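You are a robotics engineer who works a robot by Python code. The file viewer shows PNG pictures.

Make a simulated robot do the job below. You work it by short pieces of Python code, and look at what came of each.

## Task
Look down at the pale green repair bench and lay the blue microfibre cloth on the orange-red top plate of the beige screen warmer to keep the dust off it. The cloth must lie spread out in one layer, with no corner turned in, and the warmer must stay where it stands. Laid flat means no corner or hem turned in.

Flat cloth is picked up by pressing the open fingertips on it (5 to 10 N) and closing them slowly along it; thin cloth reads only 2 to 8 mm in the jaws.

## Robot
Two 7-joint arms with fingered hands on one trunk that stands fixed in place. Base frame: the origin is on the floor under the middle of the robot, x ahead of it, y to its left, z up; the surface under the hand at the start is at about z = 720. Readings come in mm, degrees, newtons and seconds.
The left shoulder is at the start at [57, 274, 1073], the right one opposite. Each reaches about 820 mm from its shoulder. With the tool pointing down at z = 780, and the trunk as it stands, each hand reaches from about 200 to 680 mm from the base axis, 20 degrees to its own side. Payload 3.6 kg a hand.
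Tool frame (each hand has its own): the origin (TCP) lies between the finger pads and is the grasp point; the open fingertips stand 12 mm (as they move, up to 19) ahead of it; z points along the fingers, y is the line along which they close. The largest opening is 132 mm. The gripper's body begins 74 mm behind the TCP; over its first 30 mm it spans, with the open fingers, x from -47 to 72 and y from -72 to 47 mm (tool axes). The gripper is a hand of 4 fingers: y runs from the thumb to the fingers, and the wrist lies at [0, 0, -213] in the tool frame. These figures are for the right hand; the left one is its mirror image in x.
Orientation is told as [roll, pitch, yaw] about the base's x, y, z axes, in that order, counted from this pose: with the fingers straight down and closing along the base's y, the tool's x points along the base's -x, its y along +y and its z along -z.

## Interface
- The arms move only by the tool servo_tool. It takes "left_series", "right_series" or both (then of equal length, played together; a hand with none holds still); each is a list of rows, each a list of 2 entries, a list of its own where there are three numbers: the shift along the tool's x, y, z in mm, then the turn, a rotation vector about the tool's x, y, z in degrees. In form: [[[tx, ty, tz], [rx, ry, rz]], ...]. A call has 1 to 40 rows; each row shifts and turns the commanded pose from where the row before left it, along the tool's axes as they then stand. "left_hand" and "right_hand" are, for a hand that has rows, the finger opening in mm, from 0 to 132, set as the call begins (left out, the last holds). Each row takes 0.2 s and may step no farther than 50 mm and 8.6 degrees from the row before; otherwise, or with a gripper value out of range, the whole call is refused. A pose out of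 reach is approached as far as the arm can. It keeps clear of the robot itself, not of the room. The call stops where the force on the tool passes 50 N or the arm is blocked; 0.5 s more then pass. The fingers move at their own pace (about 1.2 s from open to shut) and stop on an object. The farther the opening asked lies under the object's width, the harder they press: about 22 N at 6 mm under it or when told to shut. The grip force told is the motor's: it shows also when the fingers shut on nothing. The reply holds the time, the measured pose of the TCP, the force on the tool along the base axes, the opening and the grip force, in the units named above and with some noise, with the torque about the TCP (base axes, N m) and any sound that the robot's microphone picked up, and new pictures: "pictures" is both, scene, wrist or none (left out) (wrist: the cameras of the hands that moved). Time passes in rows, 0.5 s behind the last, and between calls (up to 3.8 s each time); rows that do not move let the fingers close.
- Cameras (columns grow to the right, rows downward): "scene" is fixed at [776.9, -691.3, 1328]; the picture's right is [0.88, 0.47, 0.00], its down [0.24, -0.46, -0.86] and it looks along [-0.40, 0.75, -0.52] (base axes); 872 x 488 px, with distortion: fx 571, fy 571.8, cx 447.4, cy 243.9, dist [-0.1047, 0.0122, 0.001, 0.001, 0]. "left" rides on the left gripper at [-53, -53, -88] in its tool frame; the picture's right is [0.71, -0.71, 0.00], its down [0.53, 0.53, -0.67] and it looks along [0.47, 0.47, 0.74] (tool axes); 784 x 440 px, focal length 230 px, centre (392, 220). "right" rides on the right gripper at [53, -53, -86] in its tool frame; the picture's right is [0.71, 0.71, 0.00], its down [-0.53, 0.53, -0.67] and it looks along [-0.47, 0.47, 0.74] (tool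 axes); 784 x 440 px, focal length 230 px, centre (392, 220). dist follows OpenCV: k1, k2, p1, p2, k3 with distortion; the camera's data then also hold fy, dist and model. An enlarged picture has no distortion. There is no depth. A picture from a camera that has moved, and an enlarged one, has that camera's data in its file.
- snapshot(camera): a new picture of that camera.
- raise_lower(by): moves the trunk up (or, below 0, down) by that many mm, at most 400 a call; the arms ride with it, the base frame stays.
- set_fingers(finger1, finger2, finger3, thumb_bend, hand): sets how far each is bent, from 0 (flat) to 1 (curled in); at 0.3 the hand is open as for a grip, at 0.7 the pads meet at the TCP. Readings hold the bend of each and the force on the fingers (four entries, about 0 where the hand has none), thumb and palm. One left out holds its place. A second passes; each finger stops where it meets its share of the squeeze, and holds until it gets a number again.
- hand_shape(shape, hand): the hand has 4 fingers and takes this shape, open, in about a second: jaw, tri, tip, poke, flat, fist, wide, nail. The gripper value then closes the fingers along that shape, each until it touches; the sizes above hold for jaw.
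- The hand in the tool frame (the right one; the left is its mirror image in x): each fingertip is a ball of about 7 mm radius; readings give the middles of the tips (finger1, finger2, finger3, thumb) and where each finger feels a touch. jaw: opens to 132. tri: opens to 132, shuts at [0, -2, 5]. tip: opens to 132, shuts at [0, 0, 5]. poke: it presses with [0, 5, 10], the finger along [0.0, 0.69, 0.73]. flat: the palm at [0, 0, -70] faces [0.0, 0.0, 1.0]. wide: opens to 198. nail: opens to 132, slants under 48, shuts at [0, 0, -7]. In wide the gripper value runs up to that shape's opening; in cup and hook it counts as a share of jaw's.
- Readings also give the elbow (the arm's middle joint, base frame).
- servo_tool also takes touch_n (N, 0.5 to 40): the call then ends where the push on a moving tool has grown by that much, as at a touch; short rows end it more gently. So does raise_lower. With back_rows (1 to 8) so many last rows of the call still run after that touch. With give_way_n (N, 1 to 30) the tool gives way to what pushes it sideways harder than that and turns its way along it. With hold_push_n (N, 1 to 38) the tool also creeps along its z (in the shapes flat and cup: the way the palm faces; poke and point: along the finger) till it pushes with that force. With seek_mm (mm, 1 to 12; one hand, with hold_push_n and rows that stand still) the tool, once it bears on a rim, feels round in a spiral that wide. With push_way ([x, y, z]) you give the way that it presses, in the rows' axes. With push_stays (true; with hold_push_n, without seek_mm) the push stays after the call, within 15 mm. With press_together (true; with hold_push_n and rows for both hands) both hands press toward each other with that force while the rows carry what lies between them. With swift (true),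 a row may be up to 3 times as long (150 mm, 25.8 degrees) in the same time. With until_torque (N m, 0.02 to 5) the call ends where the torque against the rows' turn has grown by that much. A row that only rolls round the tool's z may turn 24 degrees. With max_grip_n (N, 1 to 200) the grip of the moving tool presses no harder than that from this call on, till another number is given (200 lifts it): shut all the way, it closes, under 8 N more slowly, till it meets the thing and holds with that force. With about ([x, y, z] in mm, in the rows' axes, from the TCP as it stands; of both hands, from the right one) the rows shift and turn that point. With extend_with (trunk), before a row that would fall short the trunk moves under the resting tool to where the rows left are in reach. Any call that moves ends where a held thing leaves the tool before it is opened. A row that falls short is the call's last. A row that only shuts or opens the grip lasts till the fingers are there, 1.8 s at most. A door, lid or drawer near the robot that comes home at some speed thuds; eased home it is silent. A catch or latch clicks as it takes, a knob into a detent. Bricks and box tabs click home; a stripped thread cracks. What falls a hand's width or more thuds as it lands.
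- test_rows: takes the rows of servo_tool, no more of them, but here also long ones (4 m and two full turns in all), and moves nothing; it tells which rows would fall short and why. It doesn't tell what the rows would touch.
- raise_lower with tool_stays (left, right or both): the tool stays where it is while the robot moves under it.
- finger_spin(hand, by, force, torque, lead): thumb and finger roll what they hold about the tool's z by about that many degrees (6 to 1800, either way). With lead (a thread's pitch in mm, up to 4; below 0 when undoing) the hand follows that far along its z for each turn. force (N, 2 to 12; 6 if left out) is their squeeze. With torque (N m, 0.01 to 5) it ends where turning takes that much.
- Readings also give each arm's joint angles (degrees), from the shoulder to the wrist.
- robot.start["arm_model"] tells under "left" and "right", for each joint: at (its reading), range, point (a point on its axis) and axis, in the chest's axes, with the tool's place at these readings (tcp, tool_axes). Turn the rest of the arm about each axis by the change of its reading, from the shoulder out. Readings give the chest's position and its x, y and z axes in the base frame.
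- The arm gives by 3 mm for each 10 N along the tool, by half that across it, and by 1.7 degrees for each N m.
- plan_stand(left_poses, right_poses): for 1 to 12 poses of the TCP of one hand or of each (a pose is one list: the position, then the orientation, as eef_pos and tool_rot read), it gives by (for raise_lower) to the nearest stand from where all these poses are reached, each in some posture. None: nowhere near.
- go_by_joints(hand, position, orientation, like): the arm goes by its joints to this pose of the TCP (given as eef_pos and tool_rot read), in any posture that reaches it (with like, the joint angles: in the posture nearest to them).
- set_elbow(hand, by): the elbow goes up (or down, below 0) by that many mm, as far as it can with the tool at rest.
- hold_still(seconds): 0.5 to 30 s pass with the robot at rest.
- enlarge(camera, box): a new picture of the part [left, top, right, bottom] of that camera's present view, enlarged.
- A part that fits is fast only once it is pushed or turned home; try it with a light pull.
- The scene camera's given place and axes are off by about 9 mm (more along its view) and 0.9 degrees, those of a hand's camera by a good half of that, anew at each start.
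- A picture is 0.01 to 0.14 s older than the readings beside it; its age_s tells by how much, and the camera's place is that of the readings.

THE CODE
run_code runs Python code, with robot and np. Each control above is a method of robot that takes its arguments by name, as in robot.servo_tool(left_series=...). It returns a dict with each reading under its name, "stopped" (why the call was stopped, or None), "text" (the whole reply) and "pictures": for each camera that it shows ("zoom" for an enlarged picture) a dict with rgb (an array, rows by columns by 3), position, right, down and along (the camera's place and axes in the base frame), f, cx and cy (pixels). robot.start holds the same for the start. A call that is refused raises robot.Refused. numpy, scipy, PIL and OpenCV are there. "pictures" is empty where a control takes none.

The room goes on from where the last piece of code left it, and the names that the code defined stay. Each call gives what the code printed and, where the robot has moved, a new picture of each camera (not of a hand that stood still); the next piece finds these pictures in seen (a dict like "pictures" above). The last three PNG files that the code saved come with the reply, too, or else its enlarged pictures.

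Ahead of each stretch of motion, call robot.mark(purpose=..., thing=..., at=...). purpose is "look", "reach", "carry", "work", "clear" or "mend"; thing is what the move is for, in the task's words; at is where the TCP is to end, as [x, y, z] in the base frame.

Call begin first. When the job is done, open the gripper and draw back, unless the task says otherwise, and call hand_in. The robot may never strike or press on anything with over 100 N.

Request:
begin()

```text
The code runs in /workdir/runs/start0.
time_s: 0.0
left_eef_pos: [456.9, 77.1, 1105.9]
left_tool_rot: [0.1, 0.1, -0.1]
left_wrist_force: [0.3, 0.6, -0.3]
left_wrist_torque: [-0.01, 0.01, -0.03]
left_grip_width: 132.0
left_grip_force: 0.0
left_shape: jaw
left_bend: [0.3, 0.3, 0.3, 0.3]
left_finger forces: [0.0, 0.0, 0.0, 0.1, 0.0, 0.1]
left_fingertips: [[-72.5, 0.3, 5.4], [-0.4, 73.1, 4.5], [73.0, -0.2, 5.0], [-0.4, -72.7, 5.4]]
left_joint angles: [114.0, 37.8, -62.1, 76.3, -69.7, 111.3, -20.4]
left_elbow: [338.7, 318.4, 1205.6]
right_eef_pos: [491.1, -261.5, 1033.6]
right_tool_rot: [0.0, 0.1, 0.0]
right_wrist_force: [-0.4, 0.1, -0.6]
right_wrist_torque: [0.0, -0.01, 0.0]
right_grip_width: 132.1
right_grip_force: 0.0
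right_shape: jaw
right_bend: [0.3, 0.3, 0.3, 0.3]
right_finger forces: [0.1, 0.0, 0.1, 0.1, 0.0, 0.1]
right_fingertips: [[73.1, 0.1, 5.2], [-0.1, 72.1, 5.8], [-72.1, 0.4, 4.9], [0.6, -72.8, 4.5]]
right_joint angles: [90.4, 58.3, -49.0, 88.8, 98.4, -115.2, -36.8]
right_elbow: [310.8, -452.4, 1119.5]
trunk travel left (down, up): [-325.0, 351.0]
chest position: [17.9, 0.9, 1048.8]
chest axes: [[0.9969, -0.0002, -0.0789], [0.0002, 1.0, 0.0], [0.0789, 0.0, 0.9969]]
at 0 s; pictures: scene, right, left
```

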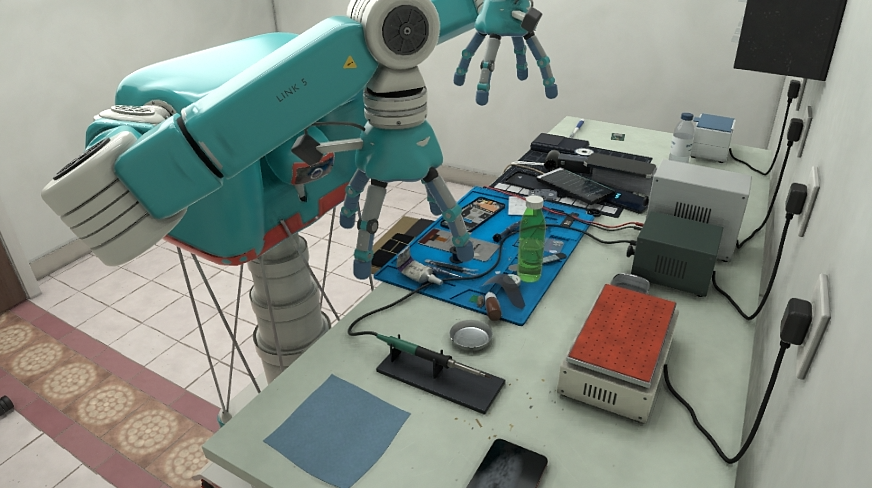

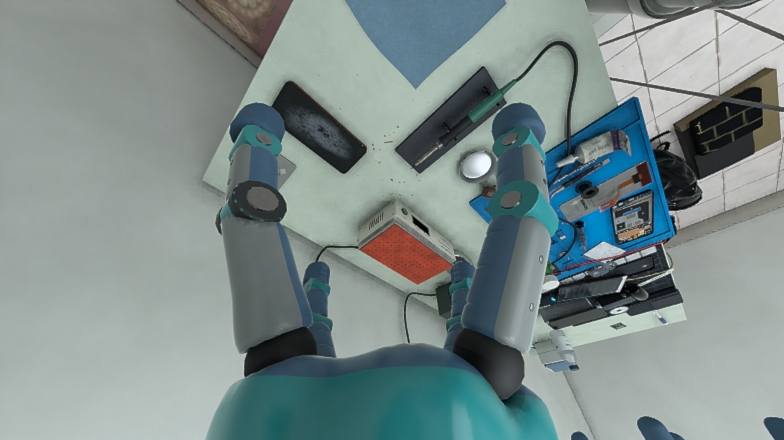

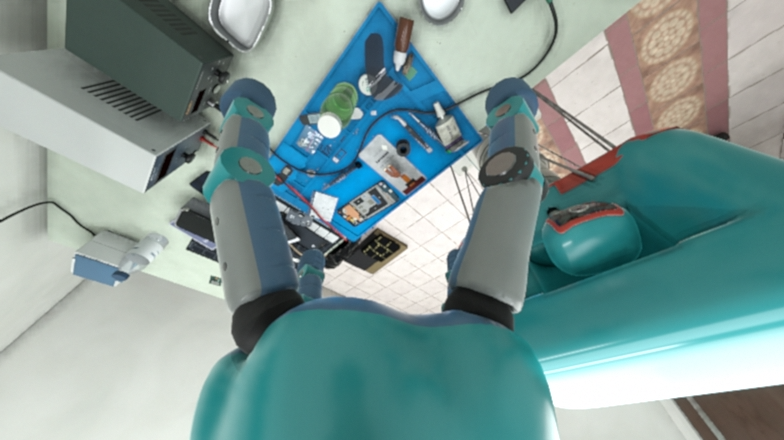

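```python
import numpy as np, cv2
from PIL import Image
print(robot.start.keys())
for k,p in robot.start['pictures'].items():
    print(k,{a:(b if a!='rgb' else b.shape) for a,b in p.items()})
z1=robot.enlarge(camera='scene',box=[240,355,440,488])
z2=robot.enlarge(camera='scene',box=[530,260,730,440])
for z in (z1,z2):
    print({a:(b if a!='rgb' else b.shape) for a,b in z['pictures']['zoom'].items()})
print(robot.start['arm_model'])
```

```text
dict_keys(['stopped', 'text', 'time_s', 'left_eef_pos', 'left_tool_rot', 'left_wrist_force', 'left_wrist_torque', 'left_grip_width', 'left_grip_force', 'left_shape', 'left_bend', 'left_finger forces', 'left_fingertips', 'left_joint angles', 'left_elbow', 'right_eef_pos', 'right_tool_rot', 'right_wrist_force', 'right_wrist_torque', 'right_grip_width', 'right_grip_force', 'right_shape', 'right_bend', 'right_finger forces', 'right_fingertips', 'right_joint angles', 'right_elbow', 'trunk travel left (down, up)', 'chest position', 'chest axes', 'pictures', 'arm_model'])
scene {'position': array([ 776.9, -691.3, 1328. ]), 'right': array([0.8811, 0.4729, 0.    ]), 'down': array([ 0.2446, -0.4558, -0.8558]), 'along': array([-0.4047,  0.7541, -0.5172]), 'f': 571.0, 'cx': 447.4, 'cy': 243.9, 'fy': 571.8, 'dist': array([-0.1047,  0.0122,  0.001 ,  0.001 ,  0.    ]), 'model': 'radial', 'age_s': 0.061, 'rgb': (488, 872, 3)}
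right {'position': array([ 439.3, -315.4, 1120.1]), 'right': array([-7.085e-01,  7.058e-01,  4.000e-04]), 'down': array([0.5255, 0.5271, 0.6679]), 'along': array([ 0.4712,  0.4733, -0.7442]), 'f': 229.7, 'cx': 392.0, 'cy': 220.0, 'age_s': 0.038, 'rgb': (440, 784, 3)}
left {'position': array([ 508.3,   24.4, 1192.8]), 'right': array([-7.081e-01, -7.061e-01,  4.000e-04]), 'down': array([-0.5258,  0.5277,  0.6671]), 'along': array([-0.4712,  0.4722, -0.745 ]), 'f': 229.7, 'cx': 392.0, 'cy': 220.0, 'age_s': 0.041, 'rgb': (440, 784, 3)}
{'position': array([ 776.9, -691.3, 1328. ]), 'right': array([0.8811, 0.4729, 0.    ]), 'down': array([ 0.2446, -0.4558, -0.8558]), 'along': array([-0.4047,  0.7541, -0.5172]), 'f': 1977.7, 'cx': 821.0, 'cy': -385.8, 'age_s': 0.061, 'rgb': (487, 872, 3)}
{'position': array([ 776.9, -691.3, 1328. ]), 'right': array([0.8811, 0.4729, 0.    ]), 'down': array([ 0.2446, -0.4558, -0.8558]), 'along': array([-0.4047,  0.7541, -0.5172]), 'f': 1487.1, 'cx': -53.9, 'cy': -42.0, 'age_s': 0.061, 'rgb': (487, 872, 3)}
{'left': {'at': [114.03, 37.84, -62.15, 76.25, -69.71, 111.31, -20.38], 'range': [[-66.0, 170.0], [-23.0, 147.0], [-147.0, 147.0], [2.0, 144.0], [-164.0, 164.0], [-115.0, 115.0], [-172.0, 172.0]], 'point': [[18.8, 214.6, 1.4], [37.1, 274.3, 28.5], [117.0, 295.3, 72.4], [306.3, 316.5, 183.2], [357.0, 248.9, 230.2], [414.7, 77.9, 306.2], [419.1, 77.9, 251.4]], 'axis': [[0.0003, -0.9553, -0.2955], [-0.4081, -0.2699, 0.8721], [-0.8541, -0.2244, -0.4692], [0.5114, -0.1988, -0.836], [-0.2946, 0.8734, -0.3879], [0.9345, 0.3481, 0.0741], [-0.0791, 0.0001, 0.9969]], 'slides': [False, False, False, False, False, False, False], 'tcp': [431.5, 77.9, 94.0], 'tool_axes': [[-0.9969, 0.0002, -0.0791], [0.0002, 1.0, 0.0], [0.0791, -0.0001, -0.9969]]}, 'right':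 {'at': [90.43, 58.31, -48.97, 88.83, 98.36, -115.22, -36.78], 'range': [[-66.0, 170.0], [-23.0, 147.0], [-147.0, 147.0], [2.0, 144.0], [-164.0, 164.0], [-115.0, 115.0], [-172.0, 172.0]], 'point': [[18.8, -214.6, 1.4], [38.8, -276.6, 20.8], [109.3, -335.3, 39.6], [288.1, -450.6, 96.9], [356.4, -402.5, 145.5], [455.5, -260.5, 237.0], [459.8, -260.5, 182.2]], 'axis': [[-0.0003, -0.9553, 0.2955], [0.0086, -0.2955, -0.9553], [0.7531, -0.6266, 0.2006], [-0.4383, -0.2504, 0.8632], [0.5059, 0.7251, 0.4672], [0.7988, -0.5983, 0.0636], [0.0791, -0.0004, -0.9969]], 'slides': [False, False, False, False, False, False, False], 'tcp': [472.3, -260.5, 24.8], 'tool_axes': [[-0.9969, -0.0006, -0.0791], [-0.0005, 1.0, -0.0005], [0.0791, -0.0004, -0.9969]]}}
at 0 s; pictures: 002_zoom.png, 003_zoom.png
```

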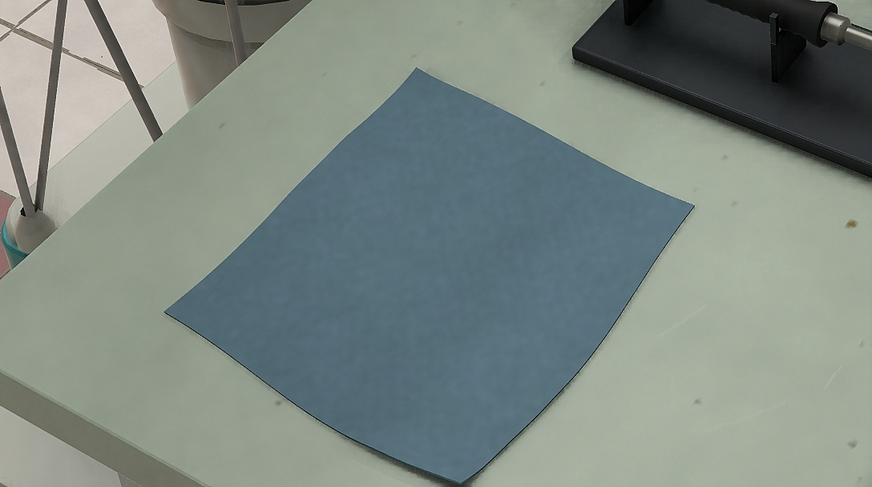

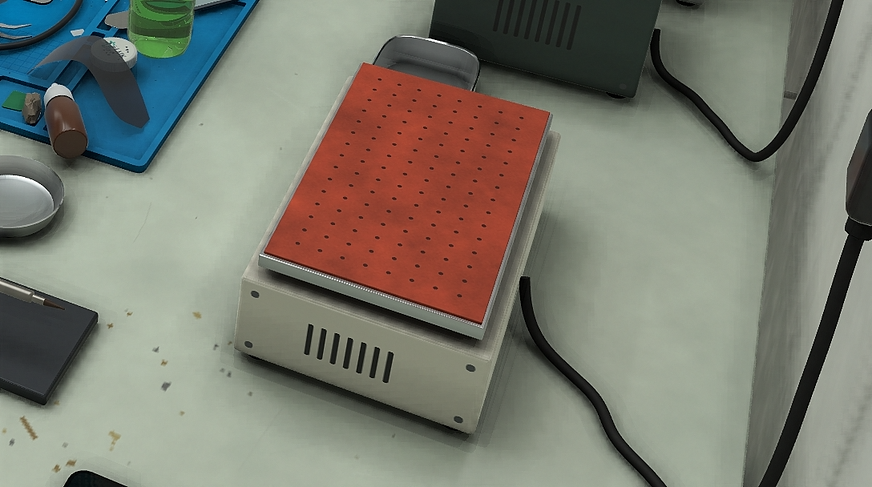

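```python
def ray(p,u,v):
    if 'dist' in p and p.get('dist') is not None and np.any(p['dist']):
        K=np.array([[p['f'],0,p['cx']],[0,p.get('fy',p['f']),p['cy']],[0,0,1]])
        x,y=cv2.undistortPoints(np.array([[[u,v]]],float),K,np.array(p['dist']))[0,0]
    else:
        x=(u-p['cx'])/p['f']; y=(v-p['cy'])/p.get('fy',p['f'])
    d=p['along']+x*p['right']+y*p['down']
    return np.array(p['position'],float),d/np.linalg.norm(d)
def onz(p,u,v,z):
    o,d=ray(p,u,v); return o+d*(z-o[2])/d[2]
def tri(*rs):
    A=np.zeros((3,3));b=np.zeros(3)
    for o,d in rs:
        M=np.eye(3)-np.outer(d,d);A+=M;b+=M@o
    x=np.linalg.solve(A,b)
    return x,[float(np.linalg.norm(np.cross(x-o,d))) for o,d in rs]
def proj(p,X):
    X=np.array(X,float)-p['position']
    c=np.array([X@p['right'],X@p['down'],X@p['along']])
    if 'dist' in p and p.get('dist') is not None and np.any(p['dist']):
        K=np.array([[p['f'],0,p['cx']],[0,p.get('fy',p['f']),p['cy']],[0,0,1]])
        return cv2.projectPoints(c[None],np.zeros(3),np.zeros(3),K,np.array(p['dist']))[0][0,0]
    return np.array([p['cx']+p['f']*c[0]/c[2],p['cy']+p.get('fy',p['f'])*c[1]/c[2]])
np.set_printoptions(precision=1,suppress=True)
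Z1=z1['pictures']['zoom'];Z2=z2['pictures']['zoom']
for uv in [(417,68),(695,206),(463,484),(164,313)]:
    print('cloth',onz(Z1,*uv,720))
z3=robot.enlarge(camera='right',box=[330,180,490,300])
z4=robot.enlarge(camera='right',box=[320,0,540,120])
Z3=z3['pictures']['zoom'];Z4=z4['pictures']['zoom']
```

```text
cloth [ 326.5 -220.2  720. ]
cloth [ 472.1 -229.3  720. ]
cloth [ 466.2 -372.8  720. ]
cloth [ 323.7 -367.9  720. ]
at 0 s; pictures: 004_zoom.png, 005_zoom.png
```

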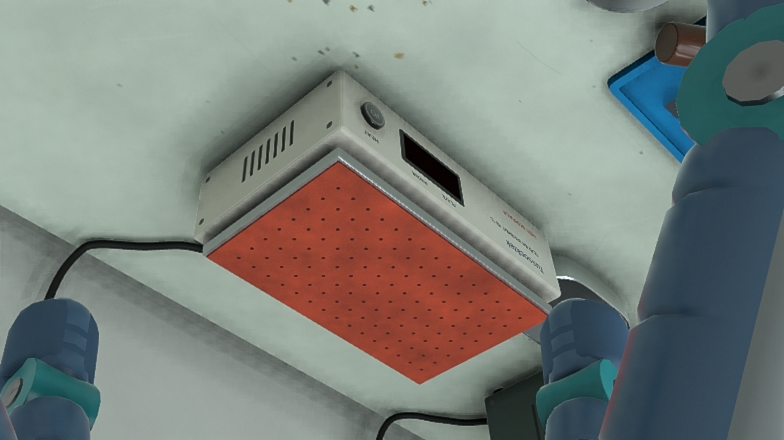

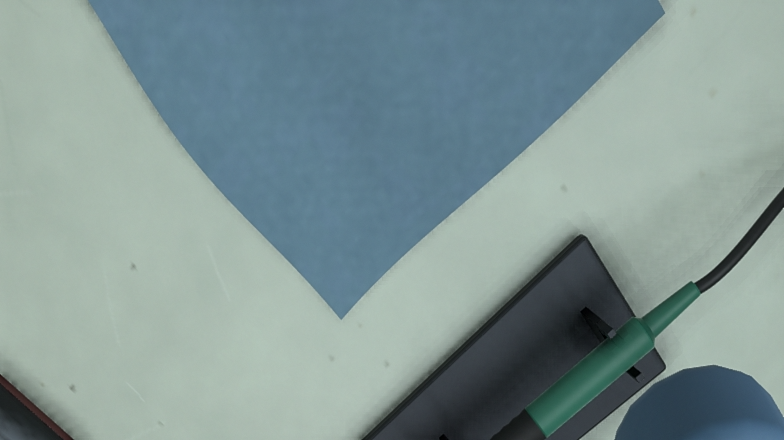

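```python
pl=[((263,253),(339,161)),((482,325),(207,257)),((551,112),(421,384)),((364,63),(549,316))]
for a,b in pl:
    print('plate',tri(ray(Z2,*a),ray(Z3,*b)))
for a,b in [((417,68),(665,13)),((695,206),(342,319))]:
    print('cloth',tri(ray(Z1,*a),ray(Z4,*b)), onz(Z4,*b,720))
print('stand corner',tri(ray(Z1,572,48),ray(Z4,583,236)))
print('body bottom',tri(ray(Z2,236,349),ray(Z3,338,70)))
S=robot.start['pictures']['scene'];R=robot.start['pictures']['right'];L=robot.start['pictures']['left']
print('phone',[onz(S,*uv,728) for uv in [(497,438),(548,458)]])
print('stand',[onz(S,*uv,728) for uv in [(376,368),(486,412),(505,380),(400,345)]])
print('bench',[onz(S,*uv,720) for uv in [(203,446),(380,285),(740,450),(750,340)]])
print('bottle',tri(ray(S,534,200),ray(L,329,124)))
print('bench R',[onz(R,*uv,720) for uv in [(203,179),(293,2),(586,2),(612,100)]])
```

```text
plate (array([646.5, -97.8, 795.6]), [0.7172043315588251, 0.7172043315588903])
plate (array([757.3, -95.6, 793.8]), [0.10014720772635224, 0.10014720772635932])
plate (array([758.2, 100. , 792.9]), [1.6412846375021337, 1.6412846375020829])
plate (array([647.9,  95.5, 794.7]), [1.335596447585843, 1.3355964475858053])
cloth (array([ 328.9, -220.8,  721.8]), [1.2610897499985934, 1.2610897499985196]) [ 329.3 -219.6  720. ]
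cloth (array([ 473.4, -228.6,  720.8]), [1.4965494965131716, 1.496549496513266]) [ 474.4 -227.3  720. ]
stand corner (array([ 384.7, -184.3,  728.2]), [1.3897454692246012, 1.3897454692245874])
body bottom (array([ 640.6, -103.4,  727.7]), [0.23742500759929544, 0.2374250075993929])
phone [array([ 596.9, -218.6,  728. ]), array([ 667.4, -217.8,  728. ])]
stand [array([ 383. , -184.2,  728. ]), array([ 565.1, -184.5,  728. ]), array([ 563.6, -115.6,  728. ]), array([ 387. , -122.9,  728. ])]
bench [array([ 259.8, -414.3,  720. ]), array([260.8,   7.6, 720. ]), array([891. , -85.4, 720. ]), array([886.2, 161.9, 720. ])]
bottle (array([490.9, 159.5, 882.2]), [0.054151133161498985, 0.054151133161672305])
bench R [array([ 884.2, -408.7,  720. ]), array([ 520. , -411.5,  720. ]), array([ 257.5, -150.1,  720. ]), array([262.9,   4.6, 720. ])]
at 0 s; pictures: none, as the robot has not moved
```

```python
from scipy.spatial.transform import Rotation as Rot, Slerp
R0=np.diag([-1.,1,-1])
def Rm(rpy): return Rot.from_euler('xyz',rpy,degrees=True).as_matrix()@R0
def rpy(Rr): return Rot.from_matrix(Rr@R0).as_euler('xyz',degrees=True)
def ori(yaw,tilt=0,az=0):
    # tool down with this yaw, then fingers leaned by tilt toward azimuth az
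    ax=np.array([np.sin(np.radians(az)),-np.cos(np.radians(az)),0])
    return Rot.from_rotvec(ax*np.radians(tilt)).as_matrix()@Rm([0,0,yaw])
print(ori(90,30,0)[:,2])
def ps(*poses):
    try:
        r=robot.plan_stand(right_poses=[[*map(float,p),*map(float,rpy(Rr))] for p,Rr in poses])
        return r['text']
    except Exception as e: return repr(e)
for yaw in (90,-90):
    print('pick',yaw,ps(([353,-294,735],ori(yaw))))
    for t in (0,15,30,45,60):
        print(yaw,t,'far',ps(([785,0,890],ori(yaw,t))),'| near',ps(([655,0,810],ori(yaw,t))))
```

```text
[ 0.5  0.  -0.9]
pick 90 by: 0.0
90 0 far by: None | near by: None
90 15 far by: None | near by: None
90 30 far by: None | near by: -200.0
90 45 far by: None | near by: -200.0
90 60 far by: None | near by: -100.0
pick -90 by: 0.0
-90 0 far by: None | near by: None
-90 15 far by: None | near by: None
-90 30 far by: None | near by: -200.0
-90 45 far by: None | near by: -200.0
-90 60 far by: None | near by: -100.0
at 0 s; pictures: scene
```

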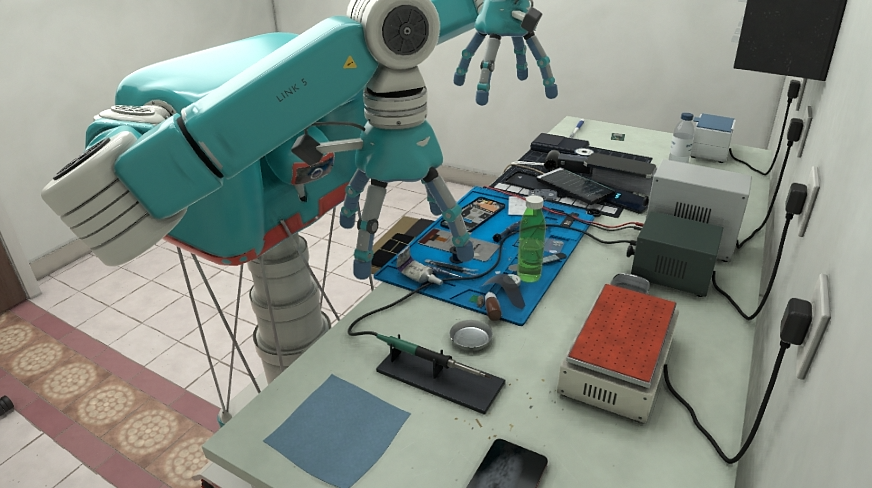

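```python
st=robot.start
cp=np.array(st['chest position']);CA=np.array(st['chest axes']).T
am=st['arm_model']['right']
P=[np.array(p) for p in am['point']]
sh=cp+CA@P[1]; print('shoulder',sh, np.linalg.norm(P[3]-P[1]),np.linalg.norm(P[5]-P[3]),np.linalg.norm(np.array(am['tcp'])-P[5]))
def by(p,Rr):
    r=robot.plan_stand(right_poses=[[*map(float,p),*map(float,rpy(Rr))]])
    return r.get('by')
for p in ([655,0,810],[702,-50,810],[702,0,830],[702,40,870],[702,80,890],[740,0,870],[760,0,890],[785,0,890],[750,0,810]):
    print(p)
    for az in (0,23,45):
        print('   az',az,[(t,by(p,ori(az-90,t,az))) for t in (15,30,45,60,75,90)])
```

```text
shoulder [  58.2 -275.7 1066.5] 313.39703253221785 289.46291645044965 212.86399413710154
[655, 0, 810]
   az 0 [(15, None), (30, -200.0), (45, -200.0), (60, -100.0), (75, -100.0), (90, -100.0)]
   az 23 [(15, None), (30, -200.0), (45, -200.0), (60, -100.0), (75, -100.0), (90, -100.0)]
   az 45 [(15, None), (30, -200.0), (45, -200.0), (60, -100.0), (75, -100.0), (90, -100.0)]
[702, -50, 810]
   az 0 [(15, None), (30, -200.0), (45, -200.0), (60, -200.0), (75, -100.0), (90, -200.0)]
   az 23 [(15, None), (30, -200.0), (45, -200.0), (60, -100.0), (75, -100.0), (90, -100.0)]
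   az 45 [(15, None), (30, -200.0), (45, -200.0), (60, -200.0), (75, -200.0), (90, -200.0)]
[702, 0, 830]
   az 0 [(15, None), (30, None), (45, -200.0), (60, -100.0), (75, -100.0), (90, -100.0)]
   az 23 [(15, None), (30, None), (45, -200.0), (60, -200.0), (75, -100.0), (90, -200.0)]
   az 45 [(15, None), (30, None), (45, -200.0), (60, -200.0), (75, -200.0), (90, -200.0)]
[702, 40, 870]
   az 0 [(15, None), (30, None), (45, None), (60, 0.0), (75, -100.0), (90, -100.0)]
   az 23 [(15, None), (30, None), (45, -100.0), (60, -200.0), (75, -200.0), (90, -200.0)]
   az 45 [(15, None), (30, None), (45, -100.0), (60, -200.0), (75, -200.0), (90, -200.0)]
[702, 80, 890]
   az 0 [(15, None), (30, None), (45, None), (60, None), (75, None), (90, -100.0)]
   az 23 [(15, None), (30, None), (45, None), (60, -100.0), (75, 0.0), (90, -100.0)]
   az 45 [(15, None), (30, None), (45, None), (60, -200.0), (75, -200.0), (90, -200.0)]
[740, 0, 870]
   az 0 [(15, None), (30, None), (45, None), (60, -200.0), (75, -100.0), (90, -100.0)]
   az 23 [(15, None), (30, None), (45, -100.0), (60, -200.0), (75, -200.0), (90, -200.0)]
   az 45 [(15, None), (30, None), (45, None), (60, -200.0), (75, -200.0), (90, -300.0)]
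[760, 0, 890]
   az 0 [(15, None), (30, None), (45, None), (60, -200.0), (75, -100.0), (90, -300.0)]
   az 23 [(15, None), (30, None), (45, None), (60, -200.0), (75, -200.0), (90, -300.0)]
   az 45 [(15, None), (30, None), (45, None), (60, -200.0), (75, -200.0), (90, -300.0)]
[785, 0, 890]
   az 0 [(15, None), (30, None), (45, None), (60, None), (75, -300.0), (90, -300.0)]
   az 23 [(15, None), (30, None), (45, None), (60, -200.0), (75, -200.0), (90, -300.0)]
   az 45 [(15, None), (30, None), (45, None), (60, None), (75, -200.0), (90, -300.0)]
[750, 0, 810]
   az 0 [(15, None), (30, None), (45, None), (60, -100.0), (75, -300.0), (90, -300.0)]
   az 23 [(15, None), (30, None), (45, -200.0), (60, -300.0), (75, -300.0), (90, -300.0)]
   az 45 [(15, None), (30, None), (45, None), (60, -300.0), (75, -300.0), (90, -300.0)]
at 0 s; pictures: scene
```

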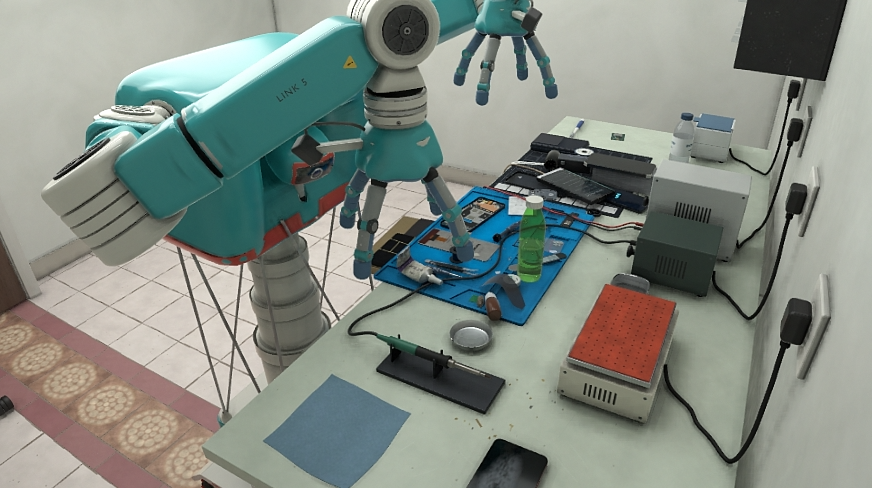

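```python
def rows_between(p0,Ra,p1,Rb,n=1):
    sl=Slerp([0,1],Rot.from_matrix([Ra,Rb]))
    out=[];pp=np.array(p0,float);Rp=Ra
    for i in range(1,n+1):
        s=i/n;p=np.array(p0)*(1-s)+np.array(p1)*s;Rr=sl(s).as_matrix()
        out.append([(Rp.T@(p-pp)).tolist(),Rot.from_matrix(Rp.T@Rr).as_rotvec(degrees=True).tolist()])
        pp,Rp=p,Rr
    return out
def rows_via(poses):
    out=[]
    for a,b in zip(poses[:-1],poses[1:]): out+=rows_between(*a,*b)
    return out
cur=(np.array(st['right_eef_pos']),Rm(st['right_tool_rot']))
for yaw in (90,-90):
  for t in (50,65):
    poses=[cur,([353,-294,800],ori(yaw)),([353,-294,732],ori(yaw)),([400,-294,930],ori(yaw)),([600,-120,950],ori(yaw+10,t*.7,10)),([720,0,930],ori(yaw,t,10)),([775,0,900],ori(yaw,t,10)),([740,0,850],ori(yaw,t,10)),([655,0,815],ori(yaw,t-15,10))]
    r=robot.test_rows(right_series=rows_via(poses))
    print(yaw,t,r['text'],'\n')
```

```text
90 50 right hand would fall short: row 6 (row 6: the arm is stretched; short by 9.0 mm and 0.0 degrees; another posture of the arm reaches the last pose; with extend_with the robot looks for a place from which the rows are in reach)
right fingertips at the last pose, as now bent (base frame): [[660.0, -70.0, 805.0], [598.0, 3.0, 771.0], [655.0, 73.0, 819.0], [717.0, -1.0, 854.0]] 

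90 65 every row is in reach
right fingertips at the last pose, as now bent (base frame): [[663.0, -70.0, 804.0], [611.0, 6.0, 759.0], [654.0, 73.0, 823.0], [706.0, -3.0, 868.0]] 

-90 50 right hand would fall short: row 6 (row 6: the arm is stretched; short by 9.0 mm and 0.0 degrees; another posture of the arm reaches the last pose; with extend_with the robot looks for a place from which the rows are in reach)
right fingertips at the last pose, as now bent (base frame): [[655.0, 73.0, 819.0], [717.0, -1.0, 853.0], [660.0, -70.0, 805.0], [597.0, 4.0, 771.0]] 

-90 65 every row is in reach
right fingertips at the last pose, as now bent (base frame): [[654.0, 73.0, 823.0], [705.0, -3.0, 868.0], [663.0, -70.0, 804.0], [611.0, 6.0, 758.0]]
at 0 s; pictures: scene
```

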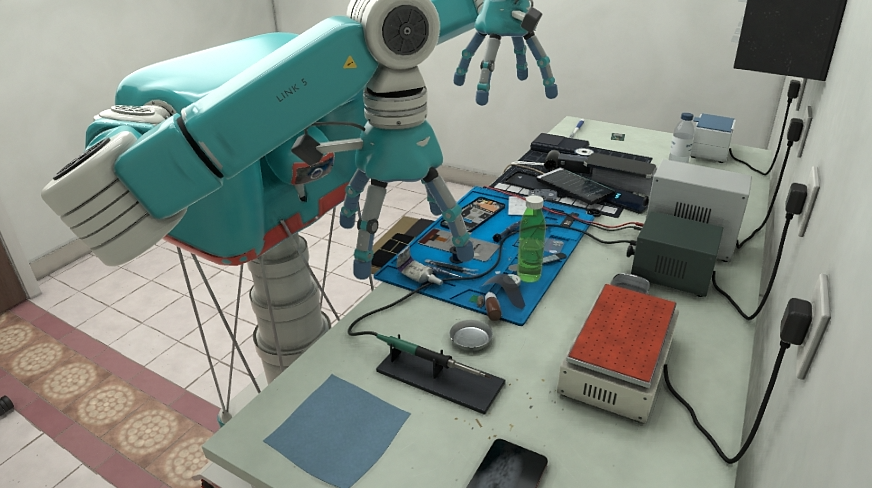

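```python
def reach(p,Rr,yaw):
    poses=[cur,([353,-294,800],ori(yaw)),([400,-294,930],ori(yaw)),([600,-120,950],ori(yaw+10,40,10)),(p,Rr)]
    r=robot.test_rows(right_series=rows_via(poses))
    return r['text'].startswith('every')
for p in ([650,0,805],[680,0,825],[702,0,840],[740,0,870],[770,0,890],[790,0,900],[702,-45,805],[702,40,870],[702,90,890],[750,0,805]):
    out=[]
    for az in (0,20):
        m=None
        for t in range(10,95,5):
            if reach(p,ori(90,t,az),90): m=t;break
        out.append((az,m))
    print(p,out)
```

```text
[650, 0, 805] [(0, 20), (20, 15)]
[680, 0, 825] [(0, 25), (20, 25)]
[702, 0, 840] [(0, 35), (20, 30)]
[740, 0, 870] [(0, 45), (20, 40)]
[770, 0, 890] [(0, 60), (20, 50)]
[790, 0, 900] [(0, 75), (20, 60)]
[702, -45, 805] [(0, 30), (20, 25)]
[702, 40, 870] [(0, 40), (20, 35)]
[702, 90, 890] [(0, 65), (20, 45)]
[750, 0, 805] [(0, 55), (20, 45)]
at 0 s; pictures: scene
```

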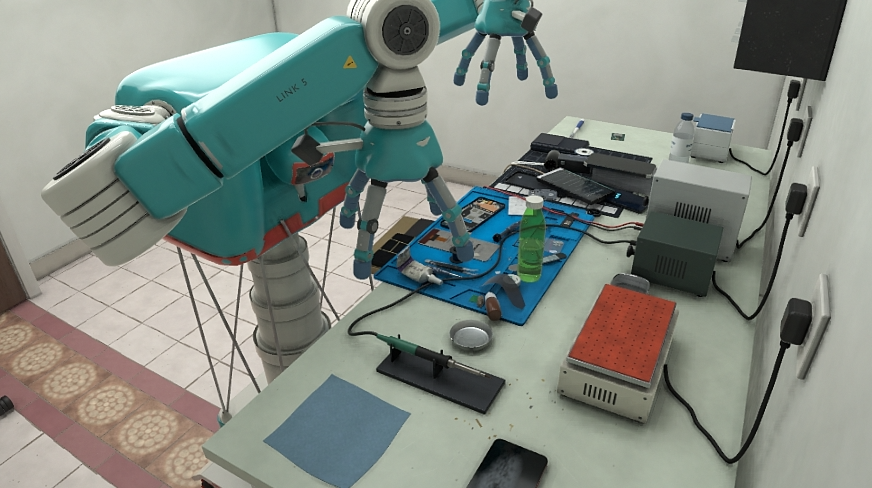

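```python
a=robot.enlarge(camera='scene',box=[255,410,400,488])
b=robot.enlarge(camera='scene',box=[255,368,420,460])
# top-down rectified view
def topdown(p,x0,x1,y0,y1,z,s=4):
    xs=np.arange(x1,x0,-1/s);ys=np.arange(y1,y0,-1/s)
    X,Y=np.meshgrid(xs,ys,indexing='ij')
    Pw=np.stack([X,Y,np.full_like(X,z)],-1)-p['position']
    c=np.stack([Pw@p['right'],Pw@p['down'],Pw@p['along']],-1)
    x=c[...,0]/c[...,2];y=c[...,1]/c[...,2]
    if p.get('dist') is not None and np.any(p.get('dist')):
        k1,k2,p1,p2,k3=p['dist'];r2=x*x+y*y;f=1+k1*r2+k2*r2**2
        x,y=x*f+2*p1*x*y+p2*(r2+2*x*x),y*f+p1*(r2+2*y*y)+2*p2*x*y
    im=cv2.remap(p['rgb'],(p['cx']+p['f']*x).astype('f4'),(p['cy']+p.get('fy',p['f'])*y).astype('f4'),cv2.INTER_CUBIC)
    im=im.copy()
    for gx in range(int(np.ceil(x0/20))*20,int(x1),20):
        r=int((x1-gx)*s);cv2.line(im,(0,r),(12,r),(255,255,0),1);cv2.putText(im,str(gx),(14,r+4),0,.4,(255,255,0),1)
    for gy in range(int(np.ceil(y0/20))*20,int(y1),20):
        c_=int((y1-gy)*s);cv2.line(im,(c_,0),(c_,12),(255,255,0),1);cv2.putText(im,str(gy),(c_-14,24),0,.4,(255,255,0),1)
    return im
Image.fromarray(topdown(Z1,300,500,-400,-190,721)).save('td.png')
Image.fromarray(a['pictures']['zoom']['rgb']).save('a.png')
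Image.fromarray(b['pictures']['zoom']['rgb']).save('b.png')
```

```text
at 0 s; pictures: td.png, a.png, b.png
```

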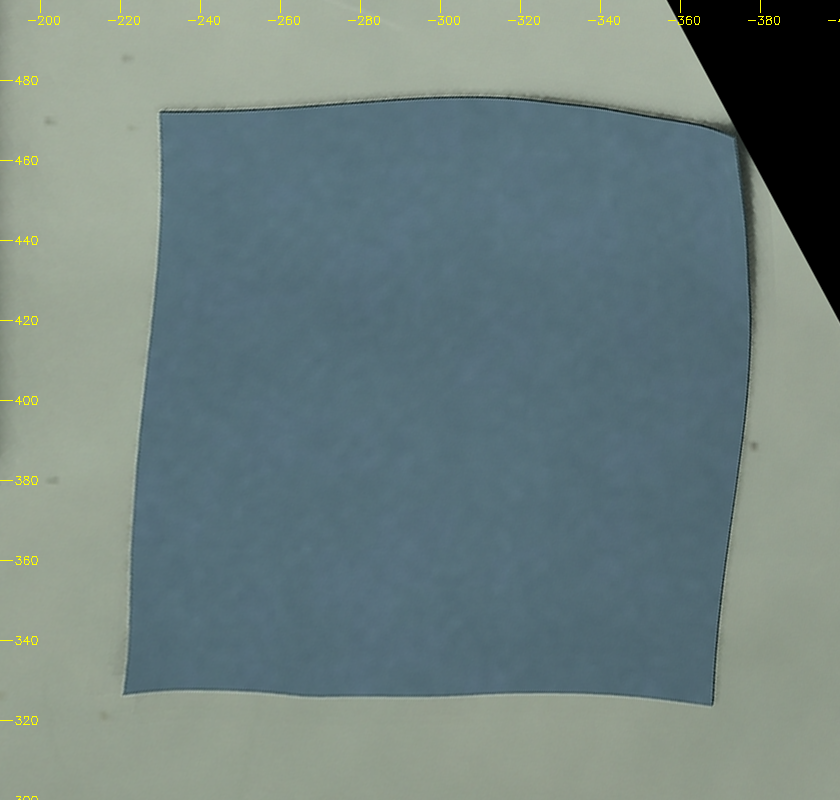

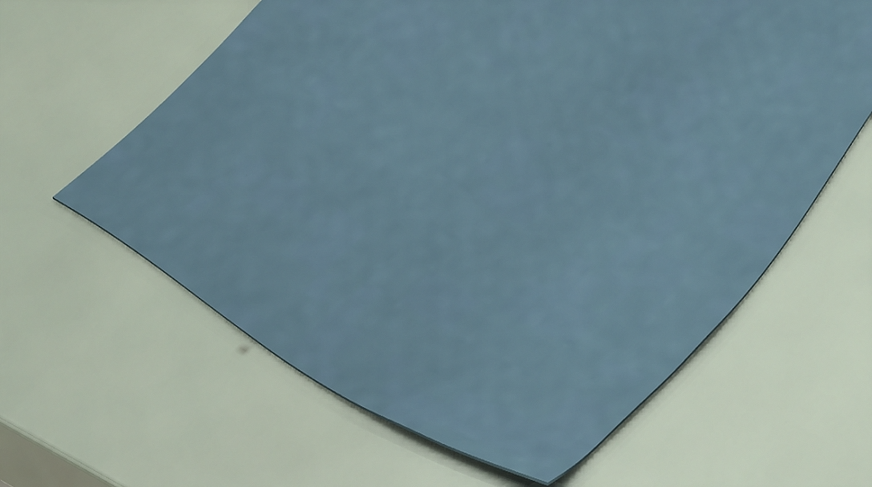

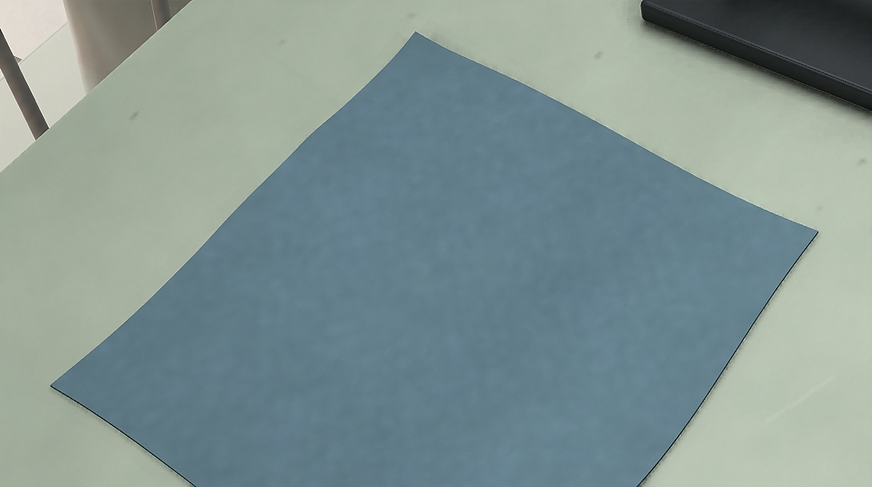

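```python
from scipy.interpolate import CubicSpline, PchipInterpolator
from scipy.spatial.transform import RotationSpline
def smooth(poses,n,ease=True):
    ps_=np.array([p for p,_ in poses],float);Rs=Rot.from_matrix([r for _,r in poses])
    d=[max(np.linalg.norm(ps_[i+1]-ps_[i]),3*np.degrees((Rs[i].inv()*Rs[i+1]).magnitude()),1e-3) for i in range(len(poses)-1)]
    t=np.r_[0,np.cumsum(d)];t/=t[-1]
    cs=PchipInterpolator(t,ps_); sl=Slerp(t,Rs)
    u=np.linspace(0,1,n+1)
    if ease: u=0.75*(3*u**2-2*u**3)+0.25*u
    u=np.clip(u,0,1)
    pts=[(cs(s),sl(s).as_matrix()) for s in u]
    rows=rows_via(pts)
    ml=max(np.linalg.norm(r[0]) for r in rows);mr=max(np.linalg.norm(r[1]) for r in rows)
    assert ml<50 and mr<8.6,(ml,mr)
    return rows
def pose(r): return (np.array(r['right_eef_pos'],float),Rm(r['right_tool_rot']))
def show(r):
    print('stopped',r['stopped'],'t',r['time_s'])
    for k in ('eef_pos','tool_rot','wrist_force','wrist_torque','grip_width','grip_force','finger forces','fingertips','joint angles','elbow'):
        print(' ',k,r.get('right_'+k))
G=np.array([360,-296.5,0.])
robot.mark(purpose='reach',thing='blue microfibre cloth',at=[360,-296.5,735])
r=robot.hand_shape(shape='tip',hand='right')
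show(r)
rows=smooth([pose(r),(G+[8,2,850],ori(68)),(G+[0,0,762],ori(88))],19)
print(robot.test_rows(right_series=rows)['text'])
r=robot.servo_tool(right_series=rows,right_hand=34)
show(r)
```

```text
stopped None t 0.9
  eef_pos [490.9, -261.6, 1033.6]
  tool_rot [0.0, 0.1, 0.0]
  wrist_force [0.8, 0.2, 0.1]
  wrist_torque [0.03, 0.03, 0.0]
  grip_width 132.2
  grip_force 0.0
  finger forces [0.0, 0.0, 0.0, 0.0, 0.0, 0.0]
  fingertips [[94.1, 0.2, -7.5], [-0.1, 72.1, 5.8], [-93.7, 0.9, -7.8], [0.6, -72.8, 4.5]]
  joint angles [90.4, 58.3, -49.0, 88.8, 98.4, -115.3, -36.8]
  elbow [310.8, -452.4, 1119.5]
every row is in reach
right fingertips at the last pose, as now bent (base frame): [[357.0, -390.0, 771.0], [288.0, -293.0, 758.0], [363.0, -202.0, 771.0], [433.0, -298.0, 758.0]]
stopped None t 5.7
  eef_pos [358.5, -296.0, 765.3]
  tool_rot [-0.1, -0.1, 88.1]
  wrist_force [0.2, 0.3, -0.2]
  wrist_torque [0.0, 0.0, -0.03]
  grip_width 33.5
  grip_force 0.1
  finger forces [0.0, 0.1, 0.1, 0.0, 0.0, 0.0]
  fingertips [[95.7, 0.3, -8.7], [0.4, 23.9, 5.7], [-96.7, 1.0, -9.3], [0.5, -24.6, 4.6]]
  joint angles [59.5, 75.3, -65.9, 128.8, 78.7, -80.1, -110.8]
  elbow [221.7, -543.3, 1033.8]
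at 6 s; pictures: scene, right
```

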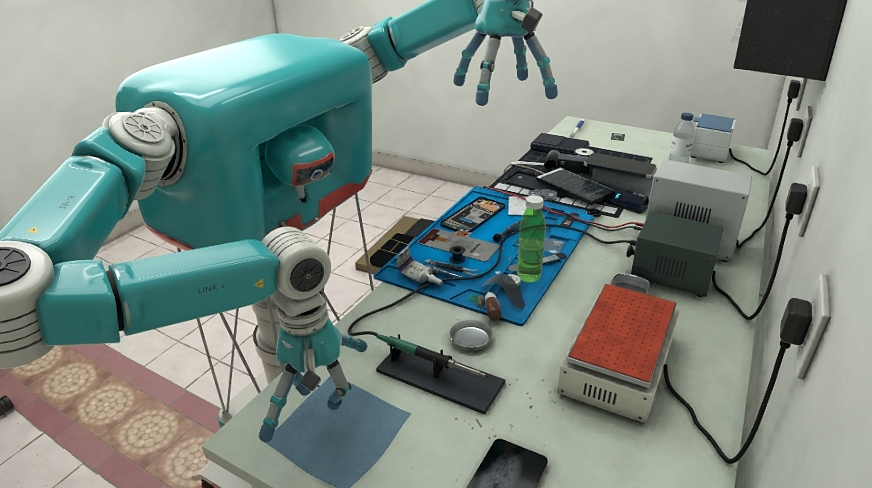

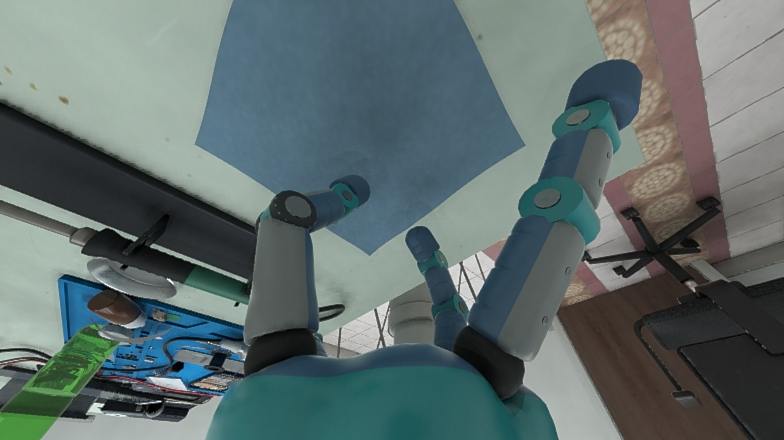

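```python
Rr=seen['right']
for uv in [(525,145),(369,255),(195,143),(447,198),(480,174),(410,225)]:
    print(uv,onz(Rr,*uv,721))
p,Rc=pose(r)
for t in r['right_fingertips']:
    w=p+Rc@np.array(t);print(w,proj(Rr,w),proj(seen['scene'],w))
z=robot.enlarge(camera='scene',box=[240,310,420,460])
```

```text
(525, 145) [ 314.8 -361.3  721. ]
(369, 255) [ 318.2 -220.4  721. ]
(195, 143) [ 457.3 -230.   721. ]
(447, 198) [ 317.5 -306.1  721. ]
(480, 174) [ 317.3 -332.5  721. ]
(410, 225) [ 317.8 -270.4  721. ]
[ 355.  -391.7  773.8] [646.1  51.4] [259.8 435.6]
[ 334.6 -295.6  759.6] [425.1 233. ] [299.6 388.7]
[ 360.7 -199.3  774.8] [293.2 304.5] [355.3 345.4]
[ 383.1 -297.3  760.7] [357.9 181.9] [326.7 401.7]
at 6 s; pictures: 348_zoom.png
```

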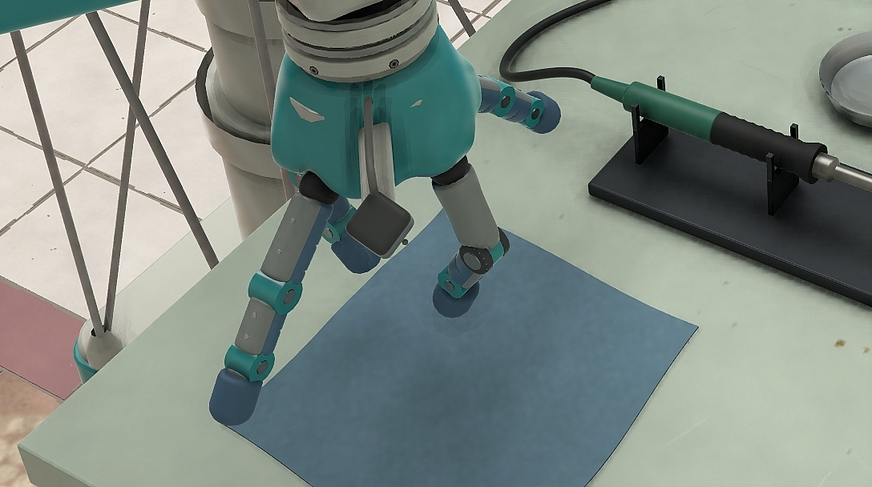

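```python
from scipy.optimize import least_squares
Zs=z['pictures']['zoom']; Rn=seen['right']; Sn=seen['scene']; rnow=r
def tipsw(rr,side):
    p=np.array(rr[side+'_eef_pos']);Rc=Rm(rr[side+'_tool_rot'])
    return [p+Rc@np.array(t) for t in rr[side+'_fingertips']]
im=cv2.resize(S['rgb'][0:300,320:580],None,fx=3,fy=3,interpolation=cv2.INTER_CUBIC)
for w in tipsw(st,'right')+tipsw(st,'left'):
    u=proj(S,w);print(w,u);cv2.circle(im,(int((u[0]+.5-320)*3),int((u[1]+.5)*3)),3,(255,0,0),-1)
Image.fromarray(im).save('a.png')
im=Zs['rgb'].copy()
for w in tipsw(r,'right'):
    u=proj(Zs,w);print(w,u);cv2.circle(im,(int(u[0]),int(u[1])),3,(255,0,0),-1)
Image.fromarray(im).save('b.png')
im=cv2.resize(Rn['rgb'],None,fx=1.5,fy=1.5,interpolation=cv2.INTER_CUBIC)
for w in tipsw(r,'right'):
    u=proj(Rn,w);cv2.circle(im,(int(u[0]*1.5),int(u[1]*1.5)),3,(255,0,0),-1)
Image.fromarray(im).save('c.png')
```

```text
[ 418.  -261.4 1028.5] [344.6 218.9]
[ 491.2 -189.4 1027.8] [434.8 207.2]
[ 563.2 -261.1 1028.6] [462.7 251.9]
[ 490.5 -334.3 1029.1] [359.3 268.2]
[ 529.4   77.3 1100.4] [550.4  90.8]
[ 457.4  150.2 1101.5] [522.1  72.1]
[ 383.9   77.  1101. ] [458.7  77.1]
[ 457.2    4.4 1100.4] [482.1  96.5]
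[ 355.  -391.7  773.8] [212.5 405.4]
[ 334.6 -295.6  759.6] [344.4 251.1]
[ 360.7 -199.3  774.8] [523. 112.]
[ 383.1 -297.3  760.7] [430.5 291.8]
at 6 s; pictures: a.png, b.png, c.png
```

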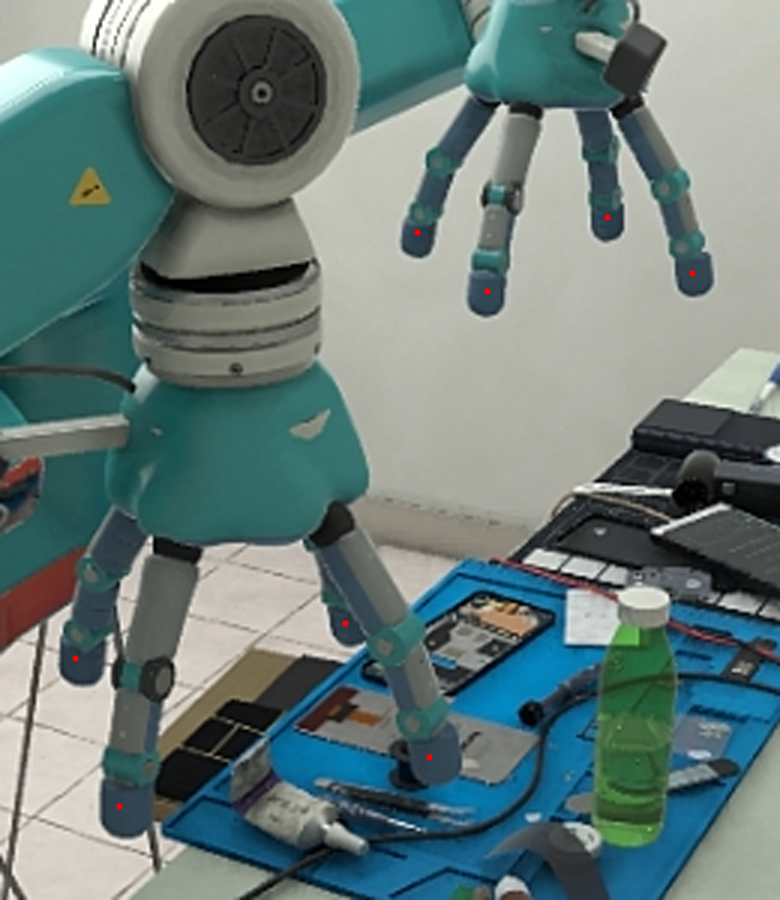

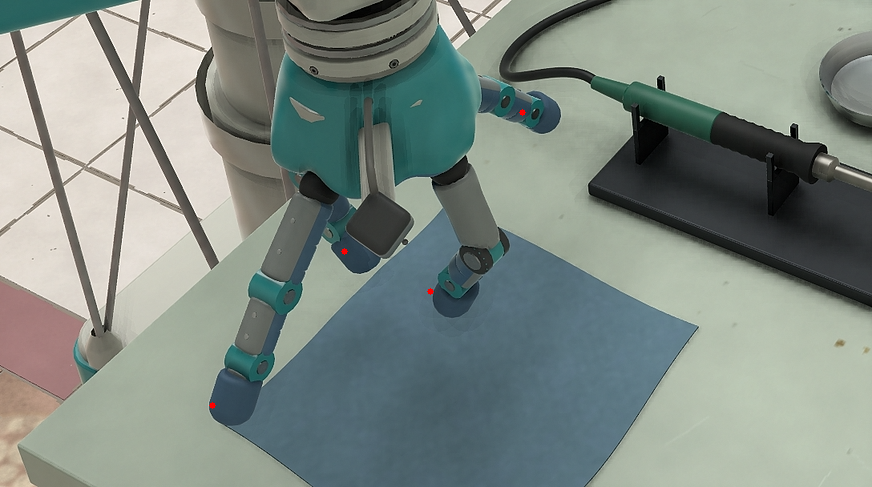

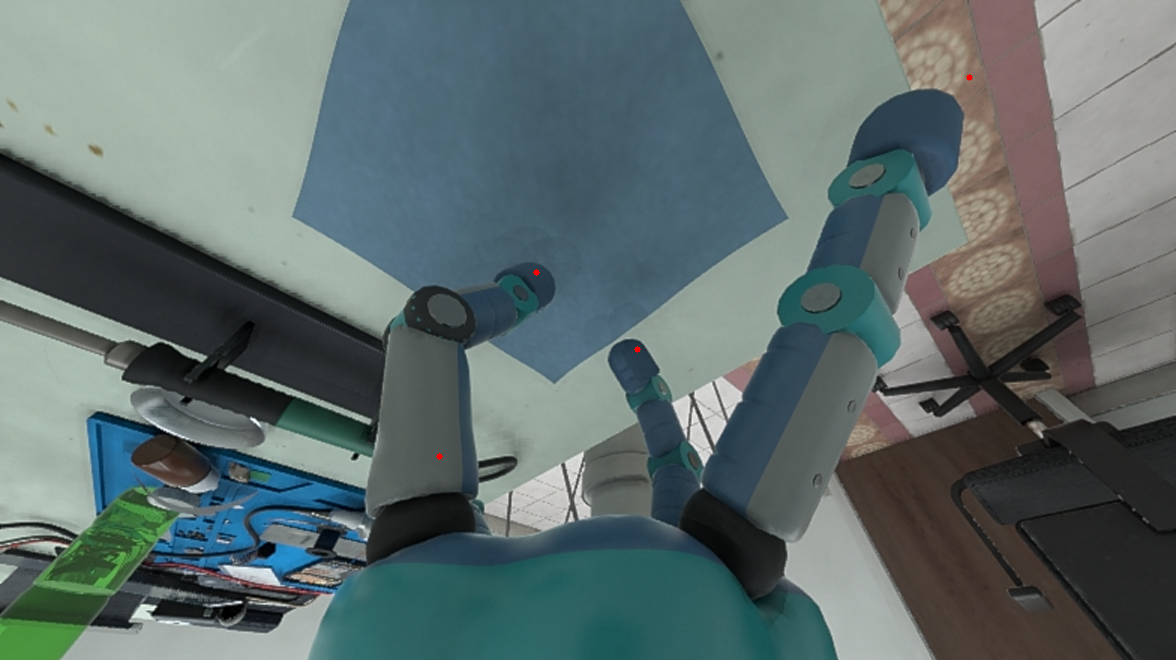

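```python
def corr(p,x):
    A=np.array([p['right'],p['down'],p['along']]).T
    q=dict(p);q['position']=np.array(p['position'])+A@x[:3]
    B=A@Rot.from_rotvec(np.radians(x[3:6])).as_matrix()
    q['right'],q['down'],q['along']=B.T
    return q
tw0=tipsw(st,'right');tl0=tipsw(st,'left');tw1=tipsw(rnow,'right')
c3=lambda u,v:(u/3+320-.5,v/3-.5)
known=[('s',S,w,c3(*uv),.8) for w,uv in zip(tw0+tl0,[(82,663),(351,626),(436,761),(127,811),(694,277),(607,222),(418,239),(486,297)])]
known+=[('s',Zs,w,uv,4) for w,uv in zip(tw1,[(235,400),(358,251),(541,114),(455,296)])]
known+=[('r',Rn,tw1[0],(612,90),6),('r',Rn,tw1[1],(420.5,240),2.5),('r',Rn,tw1[3],(353,190),2.5)]
known+=[('r',R,tw0[0],(519,125),4),('r',R,tw0[3],(257,127),4),('r',R,tw0[1],(462,270),3),('r',R,tw0[2],(317,274),3)]
pts={'A':[('s',Z1,(417,68),2),('r',Z4,(665,13),2),('r',Rn,(369.5,255),.7)],
 'B':[('s',Z1,(695,206),2),('r',Z4,(342,319),2),('r',Rn,(195,144),.7)],
 'C':[('s',Z1,(164,313),2),('r',Rn,(525,145),.7)],
 'spot':[('s',Z1,(278,403),2),('r',Rn,(479.5,37),.7)],
 'stand':[('s',Z1,(572,48),3),('r',Z4,(583,236),3)]}
for i,(a_,b_) in enumerate(pl): pts['P%d'%i]=[('s',Z2,a_,2),('r',Z3,b_,2)]
names=list(pts)
X0=np.concatenate([tri(*[ray(p,*uv) for _,p,uv,_ in pts[n]])[0] for n in names])
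def res(x):
    xs={'s':x[:6],'r':x[6:12]};o=[x[:3]/7,x[3:6]/.6,x[6:9]/4,x[9:12]/.4]
    for c,p,w,uv,s in known:o.append((proj(corr(p,xs[c]),w)-uv)/s)
    for i,n in enumerate(names):
        for c,p,uv,s in pts[n]:o.append((proj(corr(p,xs[c]),x[12+3*i:15+3*i])-uv)/s)
    return np.concatenate(o)
sol=least_squares(res,np.r_[np.zeros(12),X0])
XS,XR=sol.x[:6],sol.x[6:12];print(XS,XR,np.sqrt(np.mean(sol.fun**2)))
for i,n in enumerate(names):print(n,sol.x[12+3*i:15+3*i])
print([onz(corr(Rn,XR),*uv,721) for uv in [(447,198),(480,174),(410,225)]])
# thumb knuckle
kn=tri(ray(corr(Zs,XS),486,252),ray(corr(Rn,XR),285,212))
p,Rc=pose(rnow);print(kn,Rc.T@(kn[0]-p))
```

```text
[ 2.8 -1.6 -8.6 -0.1 -0.4  0.6] [ 2.  -4.3 -8.3  0.2  0.2  0.3] 0.6361216631786012
A [ 316.8 -221.4  716.1]
B [ 464.8 -229.4  714.1]
C [ 312.9 -370.6  716.3]
spot [ 379.3 -381.   716. ]
stand [ 374.1 -183.8  722.1]
P0 [643.1 -95.4 788.5]
P1 [756.  -94.1 786.6]
P2 [757.  106.1 785.1]
P3 [644.5 103.  786.7]
[array([ 319.4, -313.5,  721. ]), array([ 319. , -340.6,  721. ]), array([ 319.9, -277.1,  721. ])]
(array([ 407.5, -296.6,  794.4]), [0.2804998145330633, 0.28049981453320827]) [ -1.1 -49.  -29. ]
at 6 s; pictures: none, as the robot has not moved
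```

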